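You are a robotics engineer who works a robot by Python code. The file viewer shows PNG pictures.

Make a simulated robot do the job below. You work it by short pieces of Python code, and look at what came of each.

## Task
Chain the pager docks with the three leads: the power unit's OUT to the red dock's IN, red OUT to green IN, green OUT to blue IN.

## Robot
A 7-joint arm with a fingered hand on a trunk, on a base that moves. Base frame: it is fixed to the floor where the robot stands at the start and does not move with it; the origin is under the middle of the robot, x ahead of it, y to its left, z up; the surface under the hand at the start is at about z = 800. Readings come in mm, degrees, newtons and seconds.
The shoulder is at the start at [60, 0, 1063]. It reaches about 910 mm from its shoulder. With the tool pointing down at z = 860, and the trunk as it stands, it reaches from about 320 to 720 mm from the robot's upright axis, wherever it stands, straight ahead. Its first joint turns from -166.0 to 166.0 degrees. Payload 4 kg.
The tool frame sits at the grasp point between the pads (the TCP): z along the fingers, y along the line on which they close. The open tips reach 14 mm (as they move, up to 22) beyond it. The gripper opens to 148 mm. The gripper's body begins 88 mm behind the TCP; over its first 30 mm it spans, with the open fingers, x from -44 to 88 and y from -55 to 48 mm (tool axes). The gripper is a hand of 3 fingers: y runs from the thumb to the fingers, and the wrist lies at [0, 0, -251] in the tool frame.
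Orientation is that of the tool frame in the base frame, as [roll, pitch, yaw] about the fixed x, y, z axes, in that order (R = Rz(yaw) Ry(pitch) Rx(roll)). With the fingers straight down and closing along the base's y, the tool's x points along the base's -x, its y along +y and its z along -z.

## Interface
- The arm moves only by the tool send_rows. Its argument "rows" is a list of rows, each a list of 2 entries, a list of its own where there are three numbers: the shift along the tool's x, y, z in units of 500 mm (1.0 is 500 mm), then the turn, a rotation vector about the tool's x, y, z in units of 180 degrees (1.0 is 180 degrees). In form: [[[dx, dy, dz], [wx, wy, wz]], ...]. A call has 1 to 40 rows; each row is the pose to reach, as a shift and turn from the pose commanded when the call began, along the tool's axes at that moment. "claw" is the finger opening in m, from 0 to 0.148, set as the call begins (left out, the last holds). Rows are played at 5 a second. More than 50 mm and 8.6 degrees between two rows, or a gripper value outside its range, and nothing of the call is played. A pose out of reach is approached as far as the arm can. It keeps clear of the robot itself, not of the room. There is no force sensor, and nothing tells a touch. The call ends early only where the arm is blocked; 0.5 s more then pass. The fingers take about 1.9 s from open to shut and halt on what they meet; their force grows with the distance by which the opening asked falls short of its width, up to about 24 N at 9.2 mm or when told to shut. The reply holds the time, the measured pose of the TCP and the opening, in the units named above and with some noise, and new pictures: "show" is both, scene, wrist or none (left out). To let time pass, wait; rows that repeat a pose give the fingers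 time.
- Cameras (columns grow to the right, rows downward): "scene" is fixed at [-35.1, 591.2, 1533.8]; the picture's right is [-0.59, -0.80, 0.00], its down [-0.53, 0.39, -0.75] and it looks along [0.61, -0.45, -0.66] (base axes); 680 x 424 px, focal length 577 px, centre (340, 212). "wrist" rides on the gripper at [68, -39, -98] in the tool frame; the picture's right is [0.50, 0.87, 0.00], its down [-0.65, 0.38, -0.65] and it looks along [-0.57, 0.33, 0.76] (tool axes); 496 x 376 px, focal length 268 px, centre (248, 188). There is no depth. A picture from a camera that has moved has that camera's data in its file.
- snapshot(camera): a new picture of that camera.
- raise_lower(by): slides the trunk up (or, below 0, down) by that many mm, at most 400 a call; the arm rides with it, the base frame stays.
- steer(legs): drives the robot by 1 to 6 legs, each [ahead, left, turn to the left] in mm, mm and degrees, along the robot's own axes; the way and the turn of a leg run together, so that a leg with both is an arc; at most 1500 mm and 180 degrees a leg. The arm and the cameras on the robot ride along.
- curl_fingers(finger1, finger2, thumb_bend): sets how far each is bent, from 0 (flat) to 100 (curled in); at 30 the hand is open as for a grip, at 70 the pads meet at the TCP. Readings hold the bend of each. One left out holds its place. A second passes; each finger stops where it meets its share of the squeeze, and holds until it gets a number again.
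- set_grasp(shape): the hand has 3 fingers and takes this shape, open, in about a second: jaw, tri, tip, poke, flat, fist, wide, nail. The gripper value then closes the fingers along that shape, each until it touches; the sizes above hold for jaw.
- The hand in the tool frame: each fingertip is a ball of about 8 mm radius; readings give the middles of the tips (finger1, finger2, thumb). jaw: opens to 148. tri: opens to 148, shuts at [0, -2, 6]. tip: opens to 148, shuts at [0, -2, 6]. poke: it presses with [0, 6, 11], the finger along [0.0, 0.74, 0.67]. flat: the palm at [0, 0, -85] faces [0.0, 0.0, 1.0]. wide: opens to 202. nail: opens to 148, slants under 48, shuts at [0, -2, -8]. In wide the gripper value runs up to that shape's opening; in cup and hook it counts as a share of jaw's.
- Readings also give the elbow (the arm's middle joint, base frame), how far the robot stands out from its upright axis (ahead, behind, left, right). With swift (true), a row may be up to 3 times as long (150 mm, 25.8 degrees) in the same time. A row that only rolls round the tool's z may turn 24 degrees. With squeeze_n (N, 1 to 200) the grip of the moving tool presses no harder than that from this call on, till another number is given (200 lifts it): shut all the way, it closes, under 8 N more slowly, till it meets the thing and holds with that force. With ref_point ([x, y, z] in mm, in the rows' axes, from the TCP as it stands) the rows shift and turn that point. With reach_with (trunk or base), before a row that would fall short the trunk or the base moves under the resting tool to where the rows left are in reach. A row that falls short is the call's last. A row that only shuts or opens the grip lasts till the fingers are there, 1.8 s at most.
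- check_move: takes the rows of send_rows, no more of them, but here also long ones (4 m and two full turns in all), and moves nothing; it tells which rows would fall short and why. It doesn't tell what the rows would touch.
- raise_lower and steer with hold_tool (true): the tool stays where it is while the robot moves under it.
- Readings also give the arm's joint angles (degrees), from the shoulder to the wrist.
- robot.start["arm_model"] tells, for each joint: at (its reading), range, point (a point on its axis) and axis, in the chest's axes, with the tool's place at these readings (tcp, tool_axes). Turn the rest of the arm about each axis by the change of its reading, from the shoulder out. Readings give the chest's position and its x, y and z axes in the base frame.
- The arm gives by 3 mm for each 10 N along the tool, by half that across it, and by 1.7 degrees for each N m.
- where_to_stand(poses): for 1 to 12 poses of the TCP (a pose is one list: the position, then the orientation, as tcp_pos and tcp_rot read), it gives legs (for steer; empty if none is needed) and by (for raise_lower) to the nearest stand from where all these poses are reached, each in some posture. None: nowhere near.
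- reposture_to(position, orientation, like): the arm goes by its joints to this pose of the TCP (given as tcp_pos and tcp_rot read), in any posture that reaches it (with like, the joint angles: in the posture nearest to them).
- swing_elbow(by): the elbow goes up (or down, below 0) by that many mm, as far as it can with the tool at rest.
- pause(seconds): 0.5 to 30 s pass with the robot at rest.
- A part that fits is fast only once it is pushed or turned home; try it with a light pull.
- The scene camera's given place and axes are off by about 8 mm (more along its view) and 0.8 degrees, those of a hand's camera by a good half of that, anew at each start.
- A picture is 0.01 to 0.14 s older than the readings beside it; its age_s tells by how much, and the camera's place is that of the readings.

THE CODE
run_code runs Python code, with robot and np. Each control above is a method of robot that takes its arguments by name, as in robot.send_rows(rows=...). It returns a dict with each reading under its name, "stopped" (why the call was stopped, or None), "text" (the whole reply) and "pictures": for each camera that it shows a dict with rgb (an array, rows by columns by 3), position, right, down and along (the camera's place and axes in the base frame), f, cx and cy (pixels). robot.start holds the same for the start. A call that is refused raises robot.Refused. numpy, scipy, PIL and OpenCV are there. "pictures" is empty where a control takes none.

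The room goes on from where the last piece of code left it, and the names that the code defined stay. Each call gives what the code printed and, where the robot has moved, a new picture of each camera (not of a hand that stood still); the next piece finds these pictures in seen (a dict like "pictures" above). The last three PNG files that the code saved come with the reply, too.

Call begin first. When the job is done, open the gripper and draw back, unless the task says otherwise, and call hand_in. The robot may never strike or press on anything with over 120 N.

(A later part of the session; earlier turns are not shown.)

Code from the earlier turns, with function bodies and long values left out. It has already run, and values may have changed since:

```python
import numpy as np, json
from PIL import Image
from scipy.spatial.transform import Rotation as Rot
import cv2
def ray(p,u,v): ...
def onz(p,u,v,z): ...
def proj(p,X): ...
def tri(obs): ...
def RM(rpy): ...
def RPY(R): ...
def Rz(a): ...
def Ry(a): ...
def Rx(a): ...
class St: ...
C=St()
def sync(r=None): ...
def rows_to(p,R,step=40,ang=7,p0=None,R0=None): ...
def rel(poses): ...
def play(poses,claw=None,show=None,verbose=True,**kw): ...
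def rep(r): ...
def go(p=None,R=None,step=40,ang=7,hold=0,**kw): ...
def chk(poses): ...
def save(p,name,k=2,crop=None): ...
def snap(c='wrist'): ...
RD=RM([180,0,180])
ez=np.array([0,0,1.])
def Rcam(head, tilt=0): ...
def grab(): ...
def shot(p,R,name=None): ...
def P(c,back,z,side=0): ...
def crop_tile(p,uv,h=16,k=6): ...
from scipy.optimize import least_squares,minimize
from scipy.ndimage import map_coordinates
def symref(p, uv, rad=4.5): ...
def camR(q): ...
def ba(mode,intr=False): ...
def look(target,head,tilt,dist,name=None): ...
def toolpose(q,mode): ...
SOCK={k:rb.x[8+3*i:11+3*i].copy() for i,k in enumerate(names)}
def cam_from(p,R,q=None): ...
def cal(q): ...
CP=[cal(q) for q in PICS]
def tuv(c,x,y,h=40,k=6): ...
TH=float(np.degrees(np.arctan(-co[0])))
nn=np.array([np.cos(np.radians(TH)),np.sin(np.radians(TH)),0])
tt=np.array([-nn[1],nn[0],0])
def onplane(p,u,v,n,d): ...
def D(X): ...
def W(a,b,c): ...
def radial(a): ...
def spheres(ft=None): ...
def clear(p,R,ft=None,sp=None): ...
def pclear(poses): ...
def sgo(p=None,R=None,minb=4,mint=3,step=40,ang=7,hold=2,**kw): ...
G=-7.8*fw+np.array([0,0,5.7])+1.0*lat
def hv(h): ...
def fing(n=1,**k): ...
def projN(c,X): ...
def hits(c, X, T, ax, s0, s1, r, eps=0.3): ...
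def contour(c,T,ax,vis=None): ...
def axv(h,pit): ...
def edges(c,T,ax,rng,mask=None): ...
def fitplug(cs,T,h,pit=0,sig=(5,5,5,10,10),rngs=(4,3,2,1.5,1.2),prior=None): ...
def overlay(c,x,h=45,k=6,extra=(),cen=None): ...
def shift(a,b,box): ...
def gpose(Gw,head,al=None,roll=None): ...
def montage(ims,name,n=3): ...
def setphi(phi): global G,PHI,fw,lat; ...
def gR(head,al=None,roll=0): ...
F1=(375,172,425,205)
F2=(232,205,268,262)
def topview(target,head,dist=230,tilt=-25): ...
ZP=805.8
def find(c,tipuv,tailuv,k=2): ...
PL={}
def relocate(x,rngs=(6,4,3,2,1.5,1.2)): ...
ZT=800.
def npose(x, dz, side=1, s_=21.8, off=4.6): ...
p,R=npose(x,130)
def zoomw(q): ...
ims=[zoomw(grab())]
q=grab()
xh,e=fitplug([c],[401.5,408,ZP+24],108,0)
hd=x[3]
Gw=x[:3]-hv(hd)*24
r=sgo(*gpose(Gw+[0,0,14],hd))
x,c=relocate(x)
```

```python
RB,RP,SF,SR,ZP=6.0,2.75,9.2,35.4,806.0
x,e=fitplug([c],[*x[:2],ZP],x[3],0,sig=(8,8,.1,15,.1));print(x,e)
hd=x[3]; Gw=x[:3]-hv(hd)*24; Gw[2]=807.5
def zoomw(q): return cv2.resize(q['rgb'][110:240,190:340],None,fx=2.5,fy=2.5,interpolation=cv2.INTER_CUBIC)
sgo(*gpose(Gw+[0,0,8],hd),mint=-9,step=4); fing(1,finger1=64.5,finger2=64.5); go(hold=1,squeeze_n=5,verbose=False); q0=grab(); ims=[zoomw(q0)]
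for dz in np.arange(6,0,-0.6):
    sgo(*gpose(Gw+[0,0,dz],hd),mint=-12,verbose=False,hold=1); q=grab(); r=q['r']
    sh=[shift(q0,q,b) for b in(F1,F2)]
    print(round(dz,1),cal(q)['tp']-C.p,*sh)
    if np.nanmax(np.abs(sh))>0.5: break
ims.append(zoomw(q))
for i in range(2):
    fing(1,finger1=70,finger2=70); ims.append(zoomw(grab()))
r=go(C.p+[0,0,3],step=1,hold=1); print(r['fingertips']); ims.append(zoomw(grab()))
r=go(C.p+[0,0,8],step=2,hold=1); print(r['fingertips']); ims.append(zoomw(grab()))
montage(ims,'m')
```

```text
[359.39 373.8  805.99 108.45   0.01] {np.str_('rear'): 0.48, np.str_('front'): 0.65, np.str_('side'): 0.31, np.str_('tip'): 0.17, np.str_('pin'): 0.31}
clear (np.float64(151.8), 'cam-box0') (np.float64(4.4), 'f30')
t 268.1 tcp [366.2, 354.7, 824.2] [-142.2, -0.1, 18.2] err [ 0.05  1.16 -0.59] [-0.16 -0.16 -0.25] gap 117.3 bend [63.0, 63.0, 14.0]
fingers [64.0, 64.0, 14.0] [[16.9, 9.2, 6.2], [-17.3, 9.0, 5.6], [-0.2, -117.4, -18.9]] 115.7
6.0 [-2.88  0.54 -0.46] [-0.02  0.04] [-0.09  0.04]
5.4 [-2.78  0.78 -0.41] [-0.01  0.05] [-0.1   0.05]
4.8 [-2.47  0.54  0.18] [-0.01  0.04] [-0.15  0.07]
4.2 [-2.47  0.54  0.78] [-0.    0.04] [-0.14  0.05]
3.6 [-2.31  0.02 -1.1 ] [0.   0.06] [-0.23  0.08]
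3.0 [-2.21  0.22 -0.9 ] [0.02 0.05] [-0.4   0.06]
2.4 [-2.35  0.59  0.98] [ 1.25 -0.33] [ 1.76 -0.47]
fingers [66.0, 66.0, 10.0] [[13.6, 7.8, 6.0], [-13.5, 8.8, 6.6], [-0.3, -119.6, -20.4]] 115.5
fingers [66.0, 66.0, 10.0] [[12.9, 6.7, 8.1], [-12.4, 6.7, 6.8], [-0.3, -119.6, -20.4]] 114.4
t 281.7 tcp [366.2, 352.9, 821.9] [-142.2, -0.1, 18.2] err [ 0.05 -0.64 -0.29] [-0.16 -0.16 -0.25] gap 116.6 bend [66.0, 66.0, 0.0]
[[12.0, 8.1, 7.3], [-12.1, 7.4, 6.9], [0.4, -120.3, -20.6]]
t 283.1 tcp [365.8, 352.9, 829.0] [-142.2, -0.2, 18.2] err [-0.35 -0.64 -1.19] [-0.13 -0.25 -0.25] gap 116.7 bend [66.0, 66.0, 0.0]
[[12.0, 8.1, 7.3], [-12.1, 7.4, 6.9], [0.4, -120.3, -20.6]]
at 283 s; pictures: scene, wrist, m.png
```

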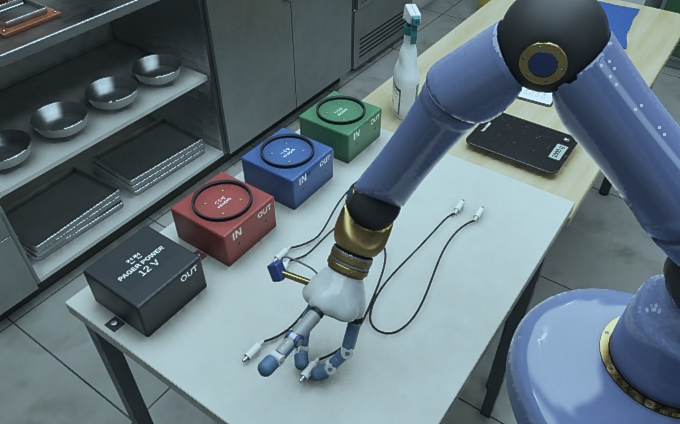

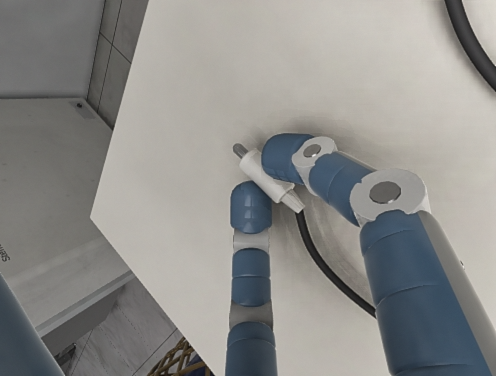

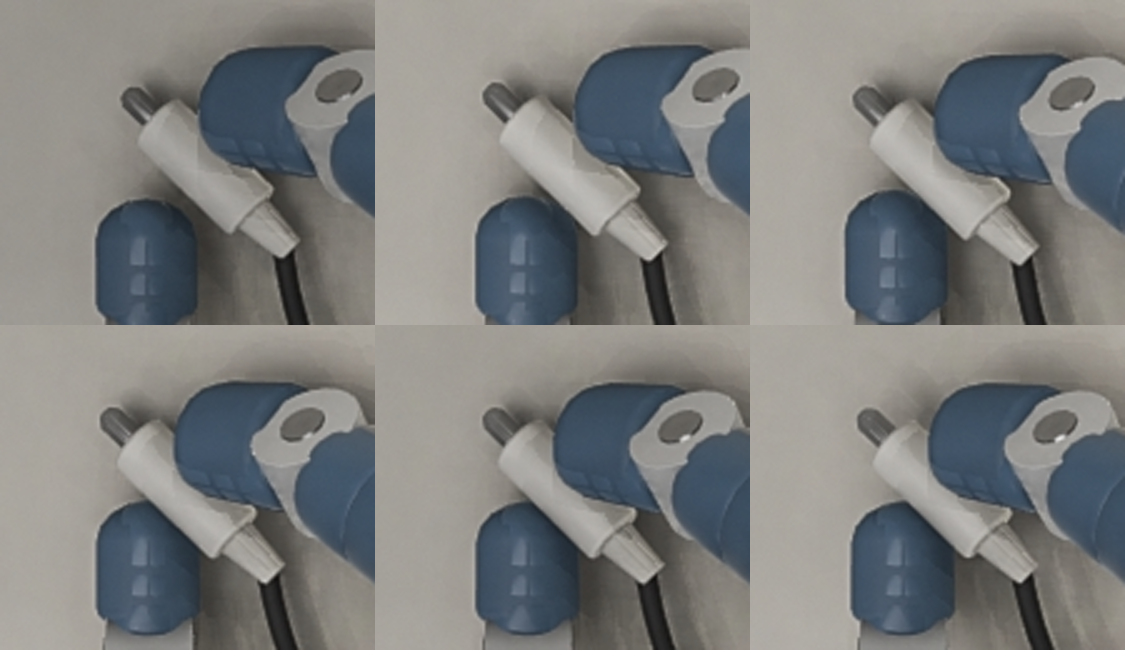

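```python
def inhand(xt=None,q=None,rngs=(4,3,2,1.5,1.2),name=None):
    # plug pose in a level frame fixed to the tool (gR(0) attitude, TCP at 0)
    q=q or grab(); c=cam_from(np.zeros(3),gR(0),q)
    if xt is None: xt=np.array([*(gR(0)@G+[24,0,-3]),0,0])
    x,e=fitplug([c],xt[:3],xt[3],xt[4],sig=(5,5,5,10,10),rngs=rngs)
    print('in hand: tip rel. pinch',x[:3]-gR(0)@G,'yaw,pitch',x[3:],{str(k):v for k,v in e.items()})
    if name: Image.fromarray(overlay(c,x)).save(name+'.png')
    return x,c
xh,c=inhand()
r=go(C.p+[0,0,28],step=8,hold=2); print(r['fingertips'])
xh,c=inhand(xh); go(hold=15); xh,c=inhand(xh,name='o')
def spose(k,back,dz=0,db=0,xh_=None):
    # tool pose that puts the plug tip 'back' mm before socket k
    x=xh if xh_ is None else xh_
    Rl=Rz(TH)@Ry(x[4])@Rz(-x[3])  # level-frame -> world, makes the plug axis = nn
    T=SOCK[k]-nn*back+tt*db+ez*dz
    return T-Rl@x[:3],Rl@gR(0)
p,R=spose('pO',60); ps=rows_to(p,R,40,8); r=chk(ps)
```

```text
in hand: tip rel. pinch [24.69 -0.4  -6.97] yaw,pitch [-0.2   0.92] {'rear': 0.59, 'front': 0.57, 'side': 0.17, 'tip': 0.23, 'pin': 0.22}
t 285.0 tcp [363.8, 352.8, 857.7] [-142.2, -0.2, 18.2] err [-2.35 -0.74 -0.49] [-0.13 -0.25 -0.25] gap 116.7 bend [66.0, 66.0, 0.0]
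[[12.0, 8.1, 7.3], [-12.1, 7.4, 6.9], [0.4, -120.3, -20.6]]
in hand: tip rel. pinch [25.41  0.61 -7.64] yaw,pitch [-0.11  5.03] {'rear': 0.33, 'front': 0.46, 'side': 0.4, 'tip': 0.17, 'pin': 0.15}
t 288.6 tcp [363.8, 352.9, 857.7] [-142.2, -0.2, 18.2] err [-2.35 -0.64 -0.49] [-0.13 -0.25 -0.25] gap 116.7 bend [66.0, 66.0, 0.0]
in hand: tip rel. pinch [25.41  0.6  -7.61] yaw,pitch [-0.09  5.09] {'rear': 0.35, 'front': 0.46, 'side': 0.37, 'tip': 0.16, 'pin': 0.15}
every row is in reach
fingertips at the last pose, as now bent (base frame): [[518.0, 385.0, 846.0], [510.0, 408.0, 846.0], [601.0, 426.0, 940.0]]
at 289 s; pictures: scene, wrist, o.png
```

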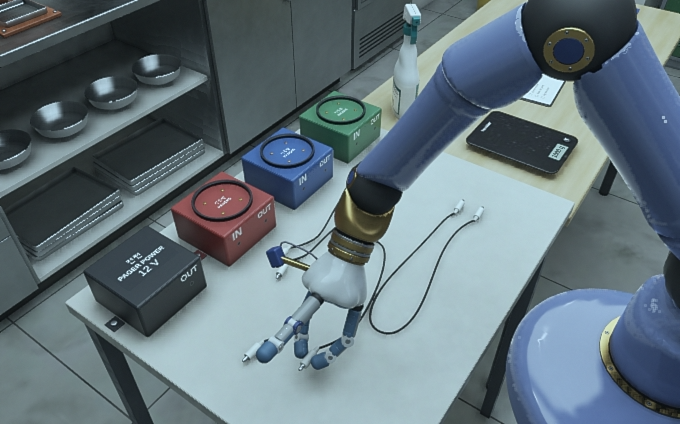

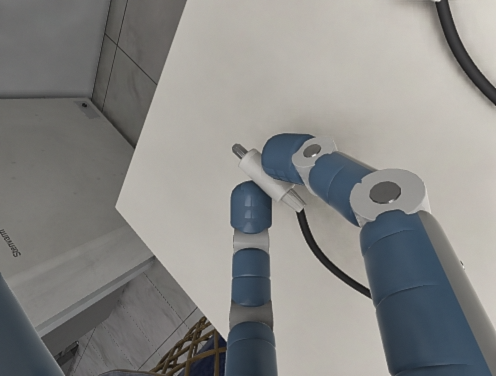

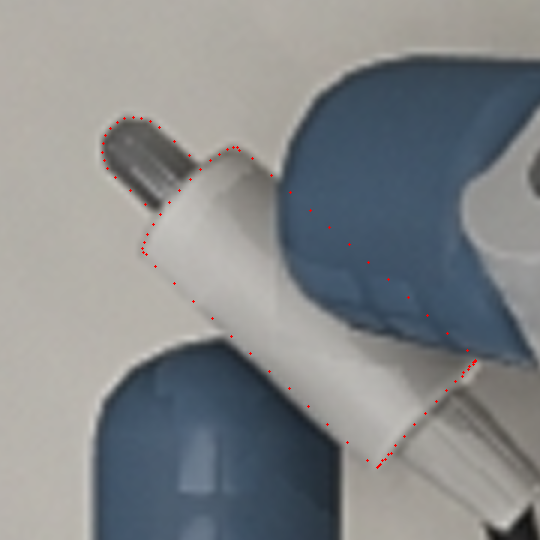

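```python
for qq in (q0,q):
    cc=cal(qq); print(cc['tp']+cc['tR']@G, fitplug([cc],x[:3],x[3],0,sig=(8,8,8,15,10))[0], fitplug([cc],x[:3],x[3],0,sig=(8,8,8,15,.1))[0])
xh[4]=2.5; xh[2]+=1.5
p,R=spose('pO',90); r=sgo(p+[0,0,8],R,step=15,ang=4); print(r['joint angles'],r['fingertips'])
xh,c=inhand(xh)
p,R=spose('pO',30); r=sgo(p,R,step=15,ang=4); print(r['joint angles'],r['fingertips'])
q=grab(); xh,c=inhand(xh,q); cw=cal(q)
Image.fromarray(overlay(c,xh,h=60,k=6,extra=[gR(0)@cw['tR'].T@(SOCK['pO']-cw['tp'])],cen=(240,155))).save('o.png')
ps=snap('scene'); Image.fromarray(crop_tile(ps,(205,295),45,8)).save('s.png')
```

```text
[365.83 351.98 815.28] [358.59 373.97 804.59 108.11   1.01] [358.6  373.92 804.47 108.4    0.  ]
[364.67 351.6  810.89] [358.54 374.8  805.28 107.41   1.74] [358.59 374.63 805.25 108.42   0.01]
clear (np.float64(68.8), 'f270-box0') (np.float64(38.5), 'f30')
t 294.0 tcp [487.7, 388.2, 860.5] [-144.5, 0.0, -71.3] err [-0.63  0.56 -1.33] [-0.   -0.    0.03] gap 116.7 bend [66.0, 66.0, 0.0]
[-69.5, 39.8, -25.1, 108.0, 142.0, -6.3, 72.1] [[12.0, 8.1, 7.3], [-12.1, 7.4, 6.9], [-0.7, -120.5, -22.2]]
in hand: tip rel. pinch [25.17  1.12 -6.06] yaw,pitch [2.52 5.85] {'rear': 0.35, 'front': 0.51, 'side': 0.45, 'tip': 0.12, 'pin': 0.22}
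clear (np.float64(44.4), 'f150-box0') (np.float64(35.6), 'f30')
t 295.8 tcp [545.4, 407.7, 855.2] [-147.6, -0.5, -73.9] err [-0.78  0.08  0.17] [-0.17 -0.3   0.02] gap 116.7 bend [66.0, 66.0, 0.0]
[-50.0, 45.4, -5.5, 90.8, 140.8, -19.9, 65.2] [[12.0, 8.1, 7.3], [-12.1, 7.4, 6.9], [-0.7, -120.5, -22.2]]
in hand: tip rel. pinch [24.92  0.95 -5.6 ] yaw,pitch [3.95 6.23] {'rear': 0.61, 'front': 0.28, 'side': 0.22, 'tip': 0.22, 'pin': 0.32}
at 296 s; pictures: scene, wrist, o.png, s.png
```

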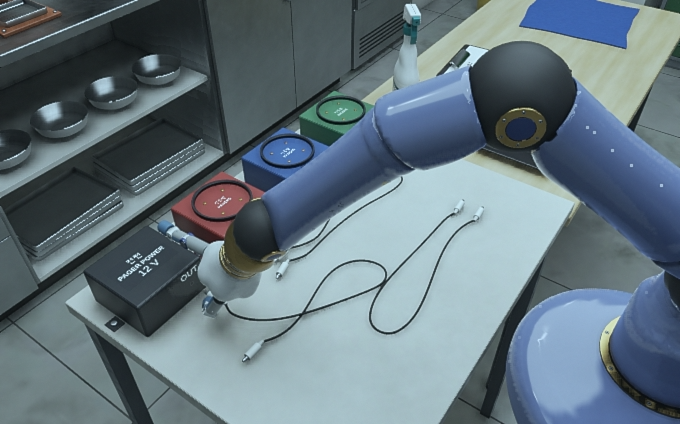

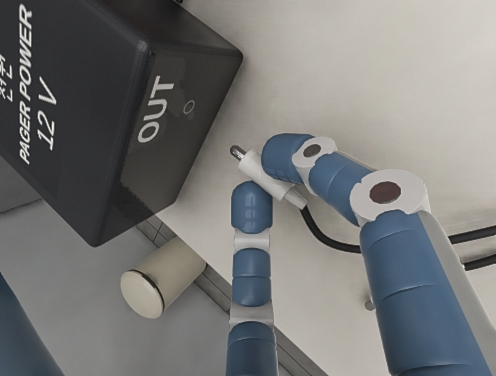

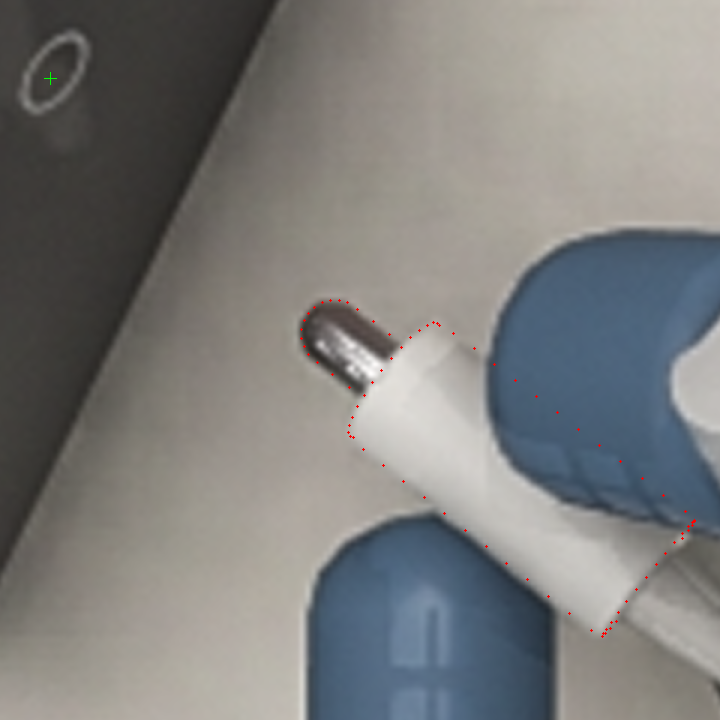

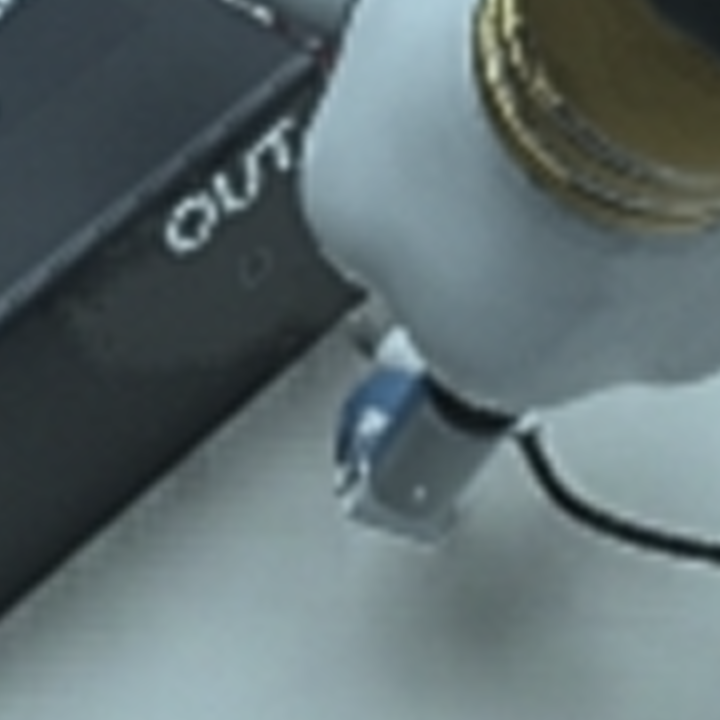

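```python
def sockfind(cw,k):
    # template search for the ring near its predicted place
    g=cw['rgb'].astype(float); gm=g.min(2) if k!='pO' else g.mean(2)
    a=np.radians(np.arange(0,360,10)); best=None
    def ring(c0,r): return projN(cw,c0+r*(np.outer(np.cos(a),tt)+np.outer(np.sin(a),ez)))-.5
    def val(uv): return map_coordinates(gm,[uv[:,1],uv[:,0]],order=1)
    def sc(d):
        c0=SOCK[k]+tt*d[0]+ez*d[1]
        return np.mean(np.clip(val(ring(c0,3.45))-0.5*(val(ring(c0,2.3))+val(ring(c0,4.7))),-25,25))
    gr=[(sc((u,v)),u,v) for u in np.arange(-4,4.1,.5) for v in np.arange(-5,5.1,.5)]
    s0,u,v=max(gr); r=minimize(lambda d:-sc(d),[u,v],method='Nelder-Mead',options=dict(xatol=.02,fatol=.01,initial_simplex=[[u,v],[u+.3,v],[u,v+.3]]))
    return SOCK[k]+tt*r.x[0]+ez*r.x[1],-r.fun
def toW(cw,x):
    M=cw['tR']@gR(0).T; ax=M@axv(*x[3:]); return cw['tp']+M@x[:3],ax
def measure(k,show=True,sock=True,rngs=(3,2,1.5,1.2)):
    global xh
    q=grab(); c=cam_from(np.zeros(3),gR(0),q); cw=cal(q)
    xh,e=fitplug([c],xh[:3],xh[3],xh[4],sig=(5,5,5,10,10),rngs=rngs)
    S,sc=sockfind(cw,k) if sock else (SOCK[k],0)
    T,ax=toW(cw,xh); d=T-S; err=np.array([d@nn,d@tt,d[2]])
    ang=np.array([np.degrees(np.arctan2(ax@tt,ax@nn)),np.degrees(np.arcsin(ax[2]))])
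    print('tip-sock (a,b,z)',err,'ang',ang,'| in hand',xh[:3]-gR(0)@G,xh[3:],'| sock dev',D(S)-D(SOCK[k]),round(sc,1),'res',max(e.values()))
    im=overlay(c,xh,h=44,k=5,extra=[gR(0)@cw['tR'].T@(S-cw['tp'])],cen=(246,158))
    return err,ang,im,cw
def correct(err,ang,back,gain=1,angles=True,dzb=0,**kw):
    T=C.p+C.R@gR(0).T@xh[:3]
    Tn=T+nn*(-back-err[0])-gain*(tt*err[1]+ez*(err[2]-dzb))
    Rn=C.R
    if angles: Rn=Rot.from_rotvec(-ez*np.radians(ang[0])*.7+tt*np.radians(ang[1])*.7).as_matrix()@C.R
    return sgo(Tn-Rn@gR(0).T@xh[:3],Rn,step=5,ang=2,minb=-1,verbose=False,**kw)
ims=[]
for back in (14,7,3):
    err,ang,im,cw=measure('pO'); correct(err,ang,back,angles=back>5)
    if back<14: ims.append(im)
err,ang,im,cw=measure('pO'); ims.append(im); montage(ims,'m')
```

```text
tip-sock (a,b,z) [-30.87   1.58   0.63] ang [1.45 0.65] | in hand [24.92  0.94 -5.61] [3.86 6.18] | sock dev [ 0.   -0.3  -0.27] 25.0 res 0.58
tip-sock (a,b,z) [-14.04   1.82  -1.02] ang [ 0.68 -0.6 ] | in hand [24.79  0.82 -5.27] [4.15 5.71] | sock dev [ 0.   -1.5   0.96] 20.0 res 0.57
tip-sock (a,b,z) [-7.41  0.23 -0.08] ang [ 0.   -0.19] | in hand [24.77  0.77 -5.1 ] [3.95 5.73] | sock dev [-0.   -0.75  1.27] 13.0 res 0.5
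tip-sock (a,b,z) [-3.25 -0.48  0.8 ] ang [-0.08 -0.22] | in hand [24.79  0.83 -5.2 ] [3.85 5.71] | sock dev [-0.   -1.79  1.06] 10.5 res 0.51
at 300 s; pictures: scene, wrist, m.png
```

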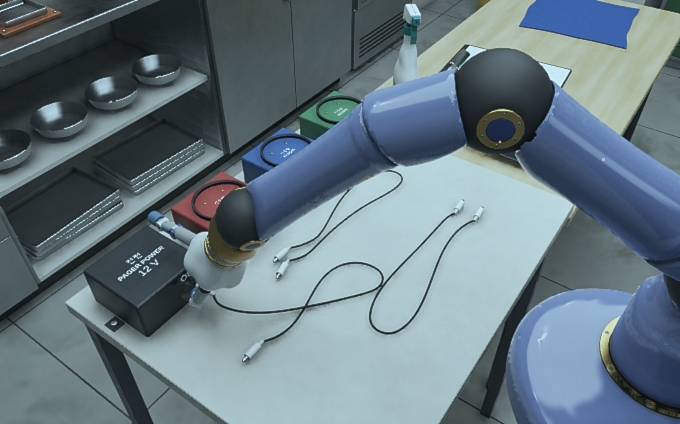

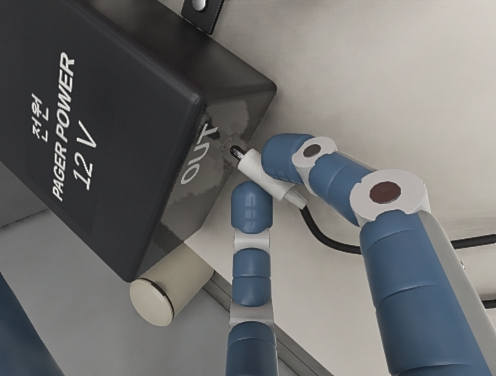

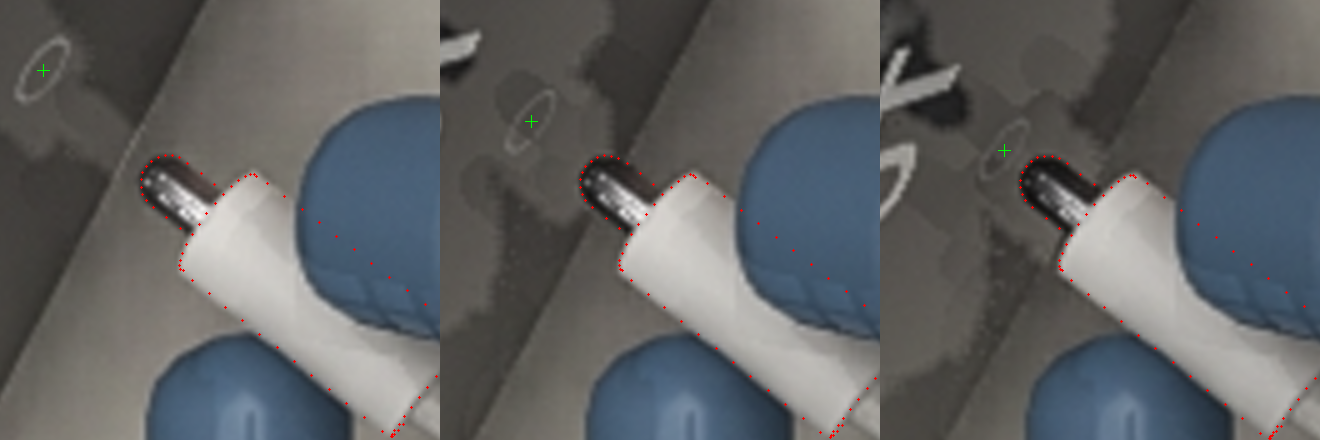

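```python
go(C.p+tt*0.8-ez*1.3,verbose=False,hold=1)
ims=[]
for i in range(6):
    go(C.p+nn*2,step=1,verbose=False,hold=1)
    old=xh.copy()
    err,ang,im,cw=measure('pO',sock=False); ims.append(im); print('   ',C.last['fingertips'][:2])
    if np.linalg.norm(xh[:3]-old[:3])>1.5: break
montage(ims,'m')
```

```text
tip-sock (a,b,z) [-1.41 -2.64 -0.48] ang [ 0.19 -0.34] | in hand [24.73  0.8  -5.11] [4.12 5.56] | sock dev [0. 0. 0.] 0 res 0.51
    [[12.0, 8.1, 7.3], [-12.1, 7.4, 6.9]]
tip-sock (a,b,z) [ 1.23 -1.97  0.26] ang [-0.13  0.09] | in hand [24.74  0.69 -4.92] [3.79 6.  ] | sock dev [0. 0. 0.] 0 res 0.5
    [[12.0, 8.1, 7.3], [-12.1, 7.4, 6.9]]
tip-sock (a,b,z) [ 0.06 -4.03  3.95] ang [  5.08 -11.26] | in hand [21.88 -0.78 -1.62] [ 8.91 -5.42] | sock dev [0. 0. 0.] 0 res 0.46
    [[9.6, 7.7, 6.3], [-9.5, 7.8, 6.9]]
at 305 s; pictures: scene, wrist, m.png
```

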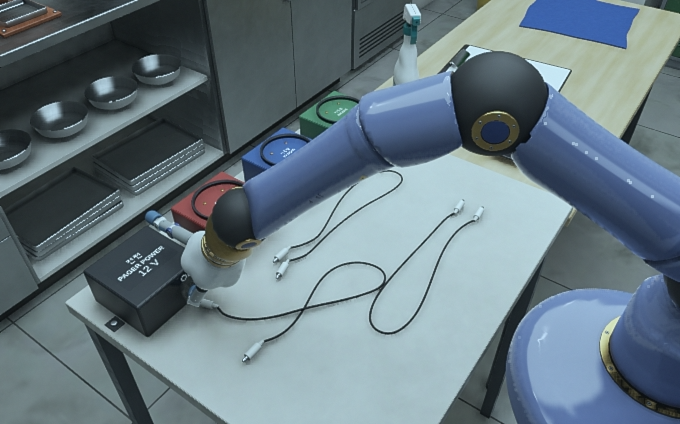

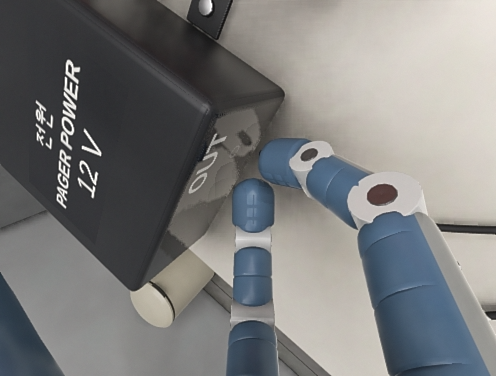

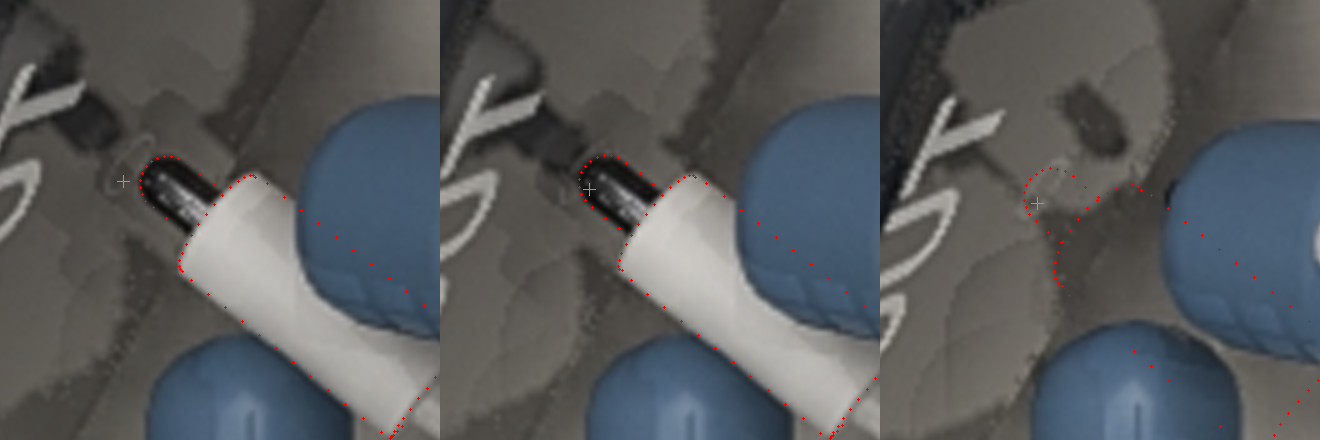

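```python
go(squeeze_n=200,verbose=False)
fing(1,finger1=63.5,finger2=63.5)
sgo(C.p-nn*20+[0,0,10],minb=-1,step=10)
q=grab(); c=cal(q); save(c,'w')
```

```text
fingers [63.0, 63.0, 5.0] [[17.8, 9.9, 5.8], [-17.3, 11.1, 6.1], [0.0, -116.6, -19.2]] 116.5
clear (np.float64(19.6), 'f150-box0') (np.float64(37.4), 'f150')
t 307.3 tcp [558.8, 410.5, 863.7] [-147.9, 0.0, -75.3] err [-1.7   0.49 -0.51] [0.24 0.08 0.11] gap 117.3 bend [63.0, 63.0, 13.0]
at 308 s; pictures: scene, wrist, w.png
```

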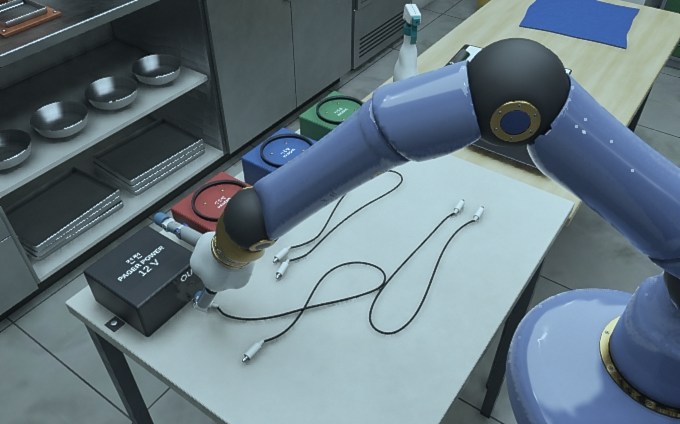

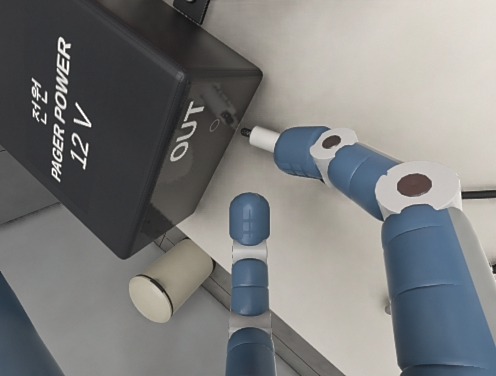

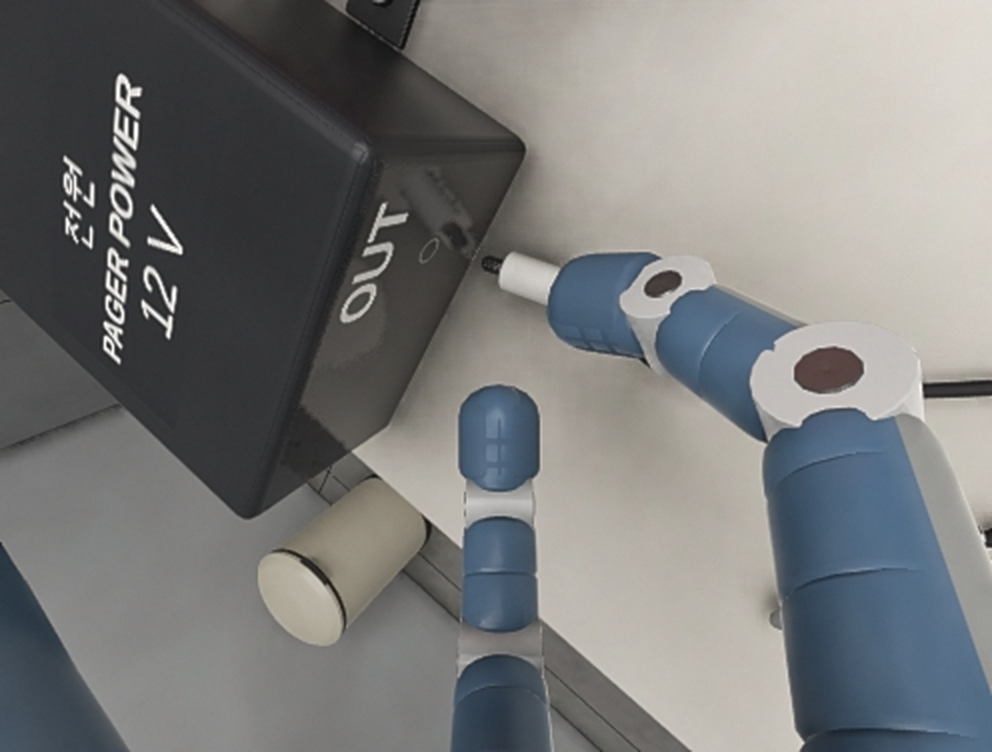

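```python
x=find(c,(481,262),(600,305)); 
RING={}
for nm,b0,idx in (('r',67,[0,1,3,4,5,6,7]),('b',-112,[4,5,6,7,8,9]),('g',-291,[7,8,9])):
    a=np.radians(np.arange(0,360,4)); gs={i:CP[i]['rgb'].astype(float).max(2) for i in idx}
    def cost(y,sg):
        P3=W(y[0],y[1],y[2])+y[3]*(np.outer(np.cos(a),nn)+np.outer(np.sin(a),tt)); t=0
        for i in idx:
            uv=projN(CP[i],P3)-.5; t+=np.minimum(map_coordinates(gb[i],[uv[:,1],uv[:,0]],order=1,cval=110),110).mean()
        return t
    y=np.array([62,b0,879,48.])
    for sg in (4,2.5,1.8):
        gb={i:cv2.GaussianBlur(np.minimum(g,100),(0,0),sg) for i,g in gs.items()}
        y=minimize(cost,y,args=(sg,),method='Powell').x
    RING[nm]=y; print(nm,y)
ims=[]
for i,nm in ((0,'r'),(5,'r'),(8,'b')):
    y=RING[nm]; P3=W(*y[:3])+y[3]*(np.outer(np.cos(a),nn)+np.outer(np.sin(a),tt)); cen=np.round(projN(CP[i],W(*y[:3]))); im=np.ascontiguousarray(crop_tile(CP[i],cen,70,3))
    for uv in projN(CP[i],P3): cv2.circle(im,tuple(np.round((uv-.5-cen)*3+211).astype(int).tolist()),1,(255,255,0),-1)
    ims.append(im[90:330])
montage(ims,'m')
```

```text
[588.25 429.82 806.    36.59  -0.  ] [ -4.4  219.99 806.  ] 0.34
r [ 65.05  67.52 877.56  50.17]
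b [  63.77 -112.02  878.69   49.65]
g [  64.35 -291.14  879.03   49.51]
at 308 s; pictures: m.png
```

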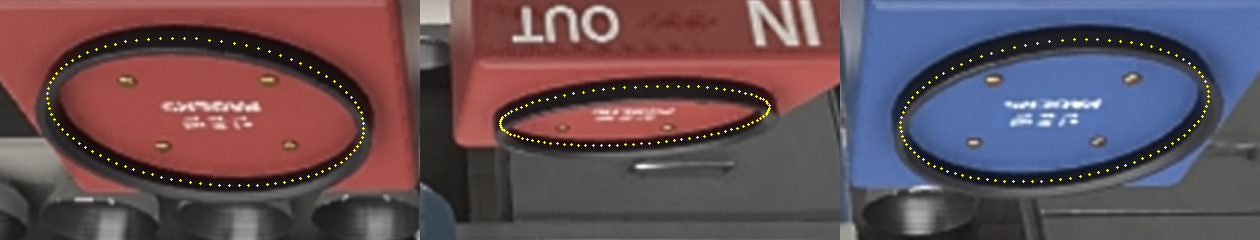

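```python
def gpose(Gw,head,al=None,roll=0):
    R=gR(head,al,roll); return np.array(Gw)-R@G,R
def hover(x,dz=14,s_=24):
    Gw=x[:3]-hv(x[3])*s_; Gw[2]=807.5; return sgo(*gpose(Gw+[0,0,dz],x[3]),step=25,ang=6)
def pick(x,s_=24,sq=5):
    global xh
    hd=x[3]; Gw=x[:3]-hv(hd)*s_; Gw[2]=807.5
    sgo(*gpose(Gw+[0,0,5.5],hd),mint=-9,step=4,verbose=False,squeeze_n=200)
    fing(1,finger1=65.3,finger2=65.3); go(hold=1,squeeze_n=sq,verbose=False); q0=grab(); ims=[zoomw(q0)]
    for dz in np.arange(4.5,-0.1,-0.5):
        sgo(*gpose(Gw+[0,0,dz],hd),mint=-12,verbose=False,hold=1); q=grab()
        sh=[shift(q0,q,b) for b in(F1,F2b)]
        if np.nanmax(np.abs(sh))>0.45: break
    print('touch',dz,cal(q)['tp']-C.p,*sh)
    xh,c=inhand(np.array([*(gR(0)@G+[s_,0,-4]),0,0]),q)
    for i in range(3):
        r=fing(1,finger1=70,finger2=70)
        if r['fingertips'][0][0]-r['fingertips'][1][0]<26.5 and i>0: break
    q=grab(); xh,c=inhand(xh,q); ims.append(zoomw(q))
    r=go(C.p+[0,0,8],step=2,hold=1,verbose=False); print(r['fingertips'][:2])
    q=grab(); xh,c=inhand(xh,q); ims.append(zoomw(q))
    return ims
F2b=(238,215,262,262)
hover(x,16); x,c=relocate(x); ims=pick(x); montage(ims,'m')
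```

```text
clear (np.float64(14.7), 'f30-box0') (np.float64(12.2), 'f150')
t 309.0 tcp [571.4, 415.1, 832.7] [-142.2, -0.1, -53.3] err [ 0.3  -1.99 -0.09] [-0.2   0.1   0.11] gap 117.3 bend [63.0, 63.0, 13.0]
plug [589.31 429.06 805.99  36.19   0.  ] {'rear': 0.58, 'front': 0.32, 'side': 0.18, 'tip': 0.14, 'pin': 0.19}
fingers [65.0, 65.0, 14.0] [[15.2, 9.2, 5.2], [-14.9, 8.3, 5.9], [0.0, -117.5, -18.9]] 115.2
touch 2.0 [ 0.01 -0.48  1.09] [-0.6  -0.03] [ 0.43 -2.21]
in hand: tip rel. pinch [25.15 -0.32 -4.72] yaw,pitch [1.39 0.22] {'rear': 0.47, 'front': 0.33, 'side': 0.32, 'tip': 0.18, 'pin': 0.23}
fingers [67.0, 66.0, 0.0] [[12.0, 7.0, 6.8], [-12.9, 6.4, 5.7], [0.0, -110.7, -14.0]] 104.9
fingers [66.0, 66.0, 0.0] [[11.5, 6.5, 8.0], [-12.9, 6.8, 6.9], [0.0, -110.7, -14.0]] 104.3
in hand: tip rel. pinch [27.72  1.19 -5.06] yaw,pitch [3.02 0.83] {'rear': 0.38, 'front': 0.34, 'side': 0.18, 'tip': 0.17, 'pin': 0.26}
[[11.5, 6.4, 7.5], [-13.9, 8.5, 7.1]]
in hand: tip rel. pinch [27.29  2.51 -7.73] yaw,pitch [ 5.31 -1.88] {'rear': 0.53, 'front': 0.35, 'side': 0.18, 'tip': 0.21, 'pin': 0.21}
at 323 s; pictures: scene, wrist, m.png
```

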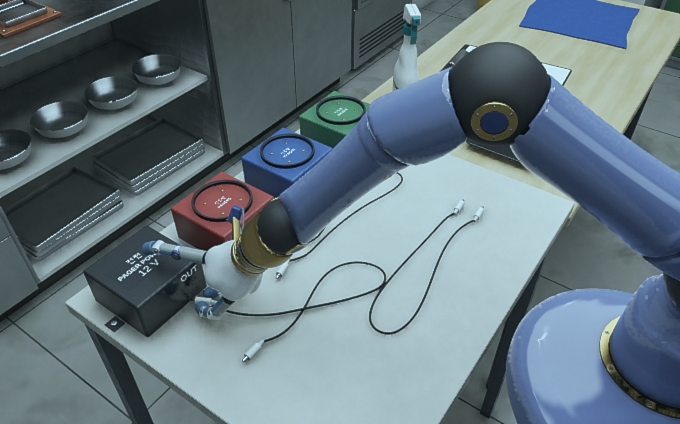

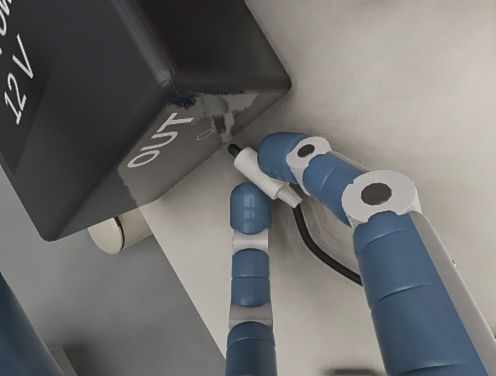

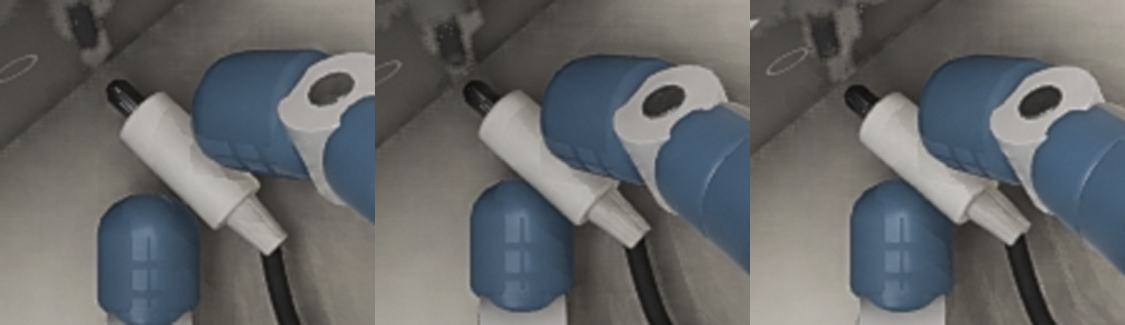

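```python
def ppose(Pw,head,xh_=None,s_=22,level=True):
    # tool pose putting the plug's axis point (s_ behind tip) at Pw, heading 'head'; tool attitude stays nominal
    x=xh if xh_ is None else xh_
    Rl=Rz(head-x[3]); Pl=x[:3]-axv(*x[3:])*s_
    return np.array(Pw)-Rl@Pl,Rl@gR(0)
def ringpt(nm,head,side,z):
    y=RING[nm]; P_=W(y[0],y[1],z)+hv(head+90)*side*y[3]; return P_
sgo(C.p-nn*10+[0,0,20],step=8,mint=-9,hold=0)
sgo(C.p+[0,0,70],step=10,hold=0)
hd=40
Pr=ringpt('r',hd,1,882+6+8)
sgo(*ppose(Pr,hd),step=10,ang=3,minb=-2)
q=grab(); xh,c=inhand(xh,q); cw=cal(q)
def ringdots(im,c,cw,nm,cen,h,k,zs=(882,)):
    y=RING[nm]
    for z in zs:
        P3=W(y[0],y[1],z)+y[3]*(np.outer(np.cos(a),nn)+np.outer(np.sin(a),tt))
        for uv in projN(cw,P3): cv2.circle(im,tuple(np.round((uv-.5-cen)*k+h*k+(k-1)/2).astype(int).tolist()),1,(255,255,0),-1)
    return im
im=overlay(c,xh,h=130,k=3,cen=(248,170)); ringdots(im,c,cw,'r',np.array([248,170]),130,3,(879,)); Image.fromarray(im).save('o.png')
```

```text
clear (np.float64(15.3), 'f30-box0') (np.float64(13.6), 'f150')
t 324.2 tcp [562.7, 414.6, 846.1] [-142.1, -0.2, -53.9] err [ 0.11  1.35 -0.69] [-0.22 -0.04 -0.09] gap 105.0 bend [66.0, 66.0, 0.0]
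clear (np.float64(21.9), 'f30-box0') (np.float64(34.7), 'f150')
t 326.1 tcp [561.6, 412.7, 915.7] [-142.1, -0.1, -53.9] err [-0.99 -0.55 -1.09] [-0.14  0.02 -0.09] gap 105.0 bend [66.0, 66.0, 0.0]
clear (np.float64(7.5), 'f150-box1') (np.float64(92.5), 'f150')
t 329.2 tcp [668.4, 344.5, 913.4] [-141.7, -0.1, -55.4] err [-0.01  0.61  1.1 ] [ 0.09 -0.3  -0.09] gap 105.0 bend [66.0, 66.0, 0.0]
in hand: tip rel. pinch [28.21  3.91 -5.57] yaw,pitch [3.97 6.17] {'rear': 0.61, 'front': 0.63, 'side': 0.33, 'tip': 0.7, 'pin': 0.75}
at 330 s; pictures: scene, wrist, o.png
```

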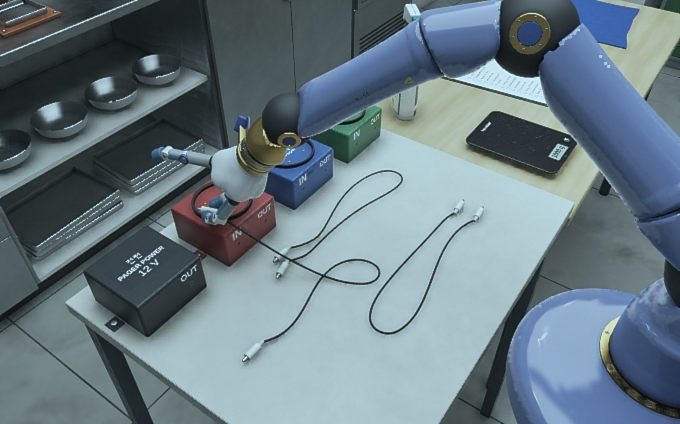

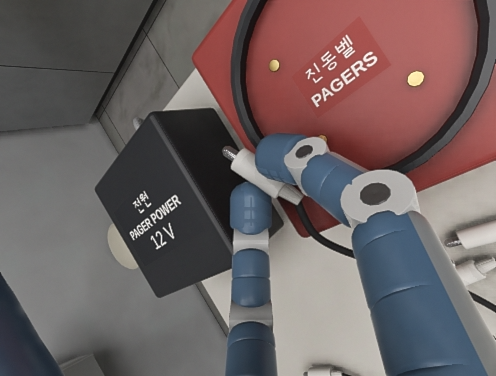

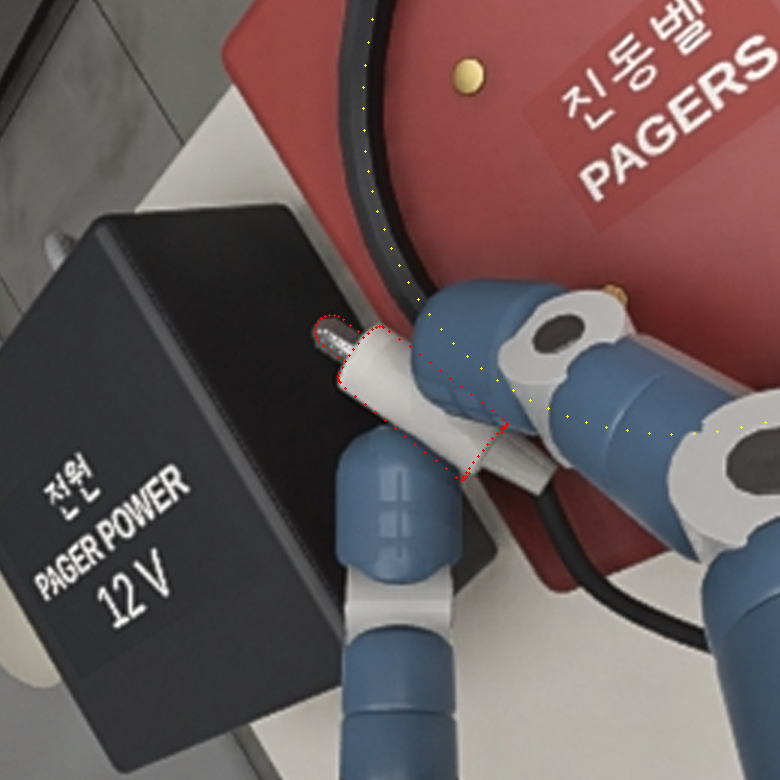

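```python
def ringfit(cw,nm,ch):
    im=cw['rgb'].astype(float); oth=[i for i in range(3) if i!=ch]
    sat=im[...,ch]-im[...,oth].mean(2); y=RING[nm]; pts=[]
    rr=np.arange(38,62,0.1)
    for an in np.radians(np.arange(0,360,3)):
        P3=W(y[0],y[1],878)+np.outer(rr,np.cos(an)*nn+np.sin(an)*tt); uv=projN(cw,P3)
        if uv.min()<3 or uv[:,0].max()>493 or uv[:,1].max()>373: continue
        s_=map_coordinates(sat,[uv[:,1]-.5,uv[:,0]-.5],order=1); b_=map_coordinates(im.max(2),[uv[:,1]-.5,uv[:,0]-.5],order=1)
        if s_[:20].min()<25: continue
        low=np.where(s_<14)[0]
        if len(low)<20 or b_[low[0]+5:low[0]+20].max()>85 or s_[low[0]+5:low[0]+20].min()<-8: continue
        pts.append(('in',uv[low[0]]))
        hi=np.where(s_[low[0]+20:]>14)[0]
        if len(hi) and s_[low[0]+20+hi[0]:][:25].max()>30: pts.append(('out',uv[low[0]+20+hi[0]]))
    def f(p):
        o=[]
        for k,uv in pts:
            r1=np.linalg.norm(D(onz(cw,*uv,875))[:2]-p[:2]); r2=np.linalg.norm(D(onz(cw,*uv,p[2]))[:2]-p[:2])
            o.append(max(r1,r2)-p[3] if k=='in' else min(r1,r2)-p[4])
        return np.array(o+[(p[2]-881)/10])
    r=least_squares(f,[y[0],y[1],881,47,53],loss='soft_l1',f_scale=.3); print(len(pts),r.x,np.sqrt(np.mean(r.fun**2))); return r.x
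rf=ringfit(cw,'r',0)
for i in (0,4,10): ringfit(CP[i],'r',0)
T,ax=toW(cw,xh); print(D(T-ax*22), D(cw['tp']+cw['tR']@np.mean(C.last['fingertips'][:2],0)))
```

```text
71 [ 66.22  67.47 881.01  48.7   52.88] 0.14088611295466022
207 [ 67.42  67.39 880.64  50.89  52.17] 0.6212187713219731
195 [ 67.01  67.96 880.58  50.93  52.11] 0.6460537605170534
0 [ 65.05  67.52 881.    47.    53.  ] 0.0
[ 46.2  117.75 895.64] [ 42.55 115.53 902.17]
at 330 s; pictures: none, as the robot has not moved
```

```python
RING['r']=np.array([65.8,67.5,881,50.8])
def pinchW(cw): return cw['tp']+cw['tR']@np.mean(C.last['fingertips'][:2],0)
def centre_on_ring(nm,cw):
    Pp=D(pinchW(cw)); y=RING[nm]; v=Pp[:2]-y[:2]; d=np.linalg.norm(v); mv=v/d*(y[3]-d); print('off ring',d-y[3],'tips z',Pp[2]); return nn*mv[0]+tt*mv[1],Pp[2]
mv,zt=centre_on_ring('r',cw)
go(C.p+mv+[0,0,-6],step=3,hold=1,verbose=False); q=grab(); cw=cal(q); mv,zt=centre_on_ring('r',cw)
ims=[zoomw(q)]
for i in range(5):
    go(C.p+[0,0,-1.8],step=1,hold=2,verbose=False); q=grab(); cw=cal(q); print(pinchW(cw)[2],C.last['fingertips'][:2]); xh,c=inhand(xh,q); ims.append(zoomw(q))
montage(ims,'m')
```

```text
off ring 2.557732081515333 tips z 902.1703459113464
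off ring 1.8757712707892722 tips z 896.2694456694427
893.7956654807849 [[7.9, 5.7, 6.7], [-14.4, 8.0, 9.1]]
in hand: tip rel. pinch [28.04  2.52 -6.07] yaw,pitch [2.86 1.12] {'rear': 0.58, 'front': 0.34, 'side': 0.21, 'tip': 0.31, 'pin': 0.1}
894.3478287947022 [[8.5, 3.7, 6.0], [-14.5, 6.6, 8.7]]
in hand: tip rel. pinch [28.41  2.72 -5.44] yaw,pitch [3.04 0.68] {'rear': 0.49, 'front': 0.33, 'side': 0.17, 'tip': 0.38, 'pin': 0.11}
893.0049509424956 [[7.4, 3.1, 7.6], [-14.7, 7.2, 8.4]]
in hand: tip rel. pinch [29.11  2.62 -4.1 ] yaw,pitch [3.8  0.91] {'rear': 0.64, 'front': 0.38, 'side': 0.25, 'tip': 0.27, 'pin': 0.22}
893.8767996084434 [[8.6, 2.2, 5.9], [-14.7, 5.8, 7.6]]
in hand: tip rel. pinch [29.4   2.64 -2.76] yaw,pitch [4.49 0.46] {'rear': 0.82, 'front': 0.43, 'side': 0.29, 'tip': 0.17, 'pin': 0.18}
891.4850825542521 [[7.9, 0.5, 6.3], [-14.7, 5.8, 7.6]]
in hand: tip rel. pinch [29.35  3.   -1.26] yaw,pitch [3.   0.48] {'rear': 0.55, 'front': 0.38, 'side': 0.18, 'tip': 0.25, 'pin': 0.21}
at 338 s; pictures: scene, wrist, m.png
```

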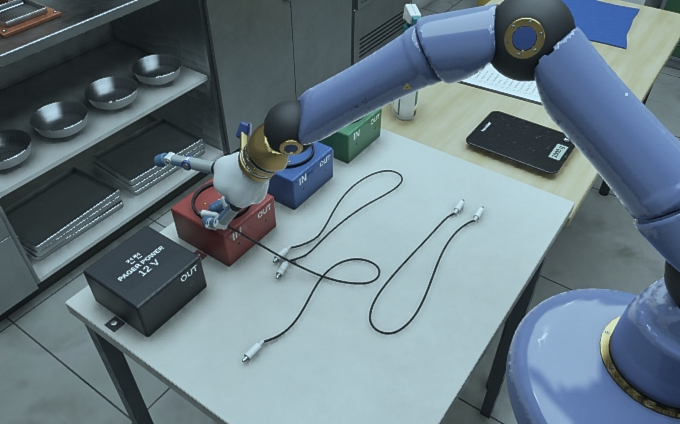

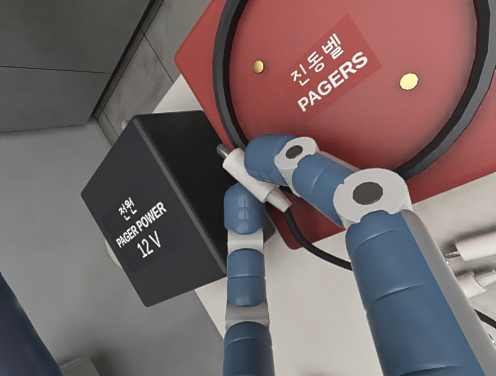

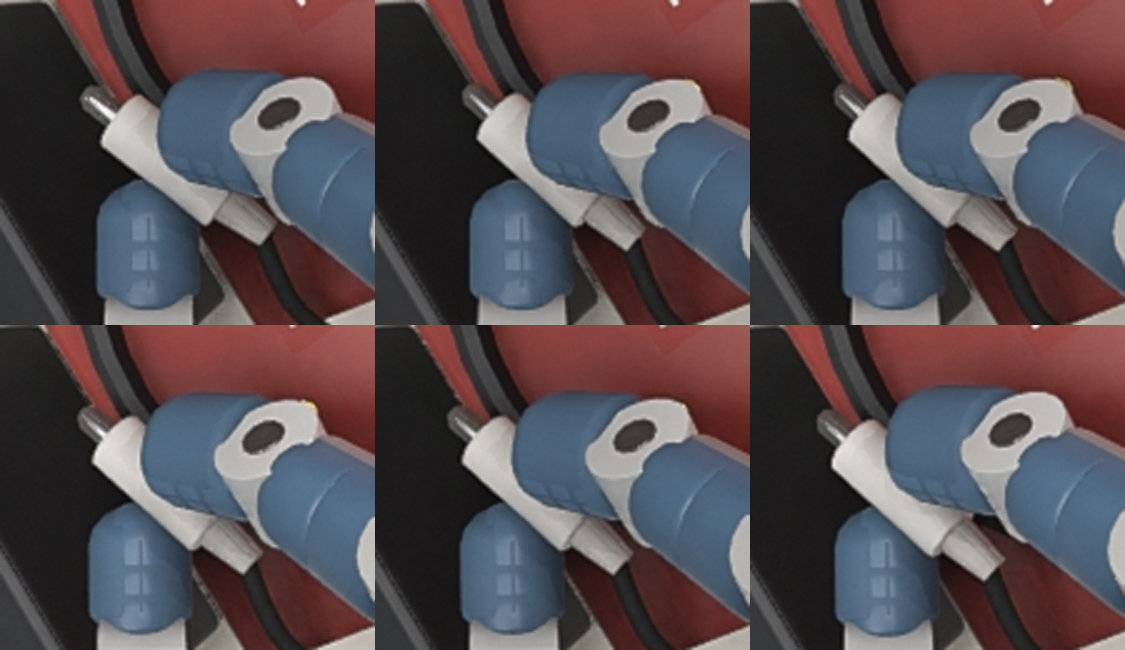

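```python
ims=[]
def st():
    global xh,q,cw
    q=grab(); cw=cal(q); print('tips',D(pinchW(cw)),C.last['fingertips'][:2]); xh,c=inhand(xh,q,rngs=(6,4,3,2,1.5,1.2)); ims.append(zoomw(q))
fing(1,finger1=66,finger2=66); st()
fing(1,finger1=65.4,finger2=65.4); st()
montage(ims,'m')
```

```text
fingers [67.0, 64.0, 0.0] [[13.1, 5.9, 6.1], [-16.5, 8.7, 7.9], [0.0, -110.7, -14.0]] 104.1
tips [ 42.04 113.25 887.11] [[12.7, 7.7, 6.8], [-16.5, 8.7, 7.9]]
in hand: tip rel. pinch [26.17  2.63  5.75] yaw,pitch [3.73 9.28] {'rear': 0.26, 'front': 0.5, 'side': 0.37, 'tip': 0.46, 'pin': 0.11}
fingers [65.0, 64.0, 0.0] [[14.8, 9.4, 6.0], [-16.8, 8.8, 7.1], [0.0, -110.7, -14.0]] 106.8
tips [ 41.13 111.77 887.47] [[14.8, 9.4, 6.0], [-16.1, 8.5, 6.5]]
in hand: tip rel. pinch [26.02  2.51  5.91] yaw,pitch [3.92 9.56] {'rear': 0.26, 'front': 0.59, 'side': 0.41, 'tip': 0.74, 'pin': 0.2}
at 341 s; pictures: scene, wrist, m.png
```

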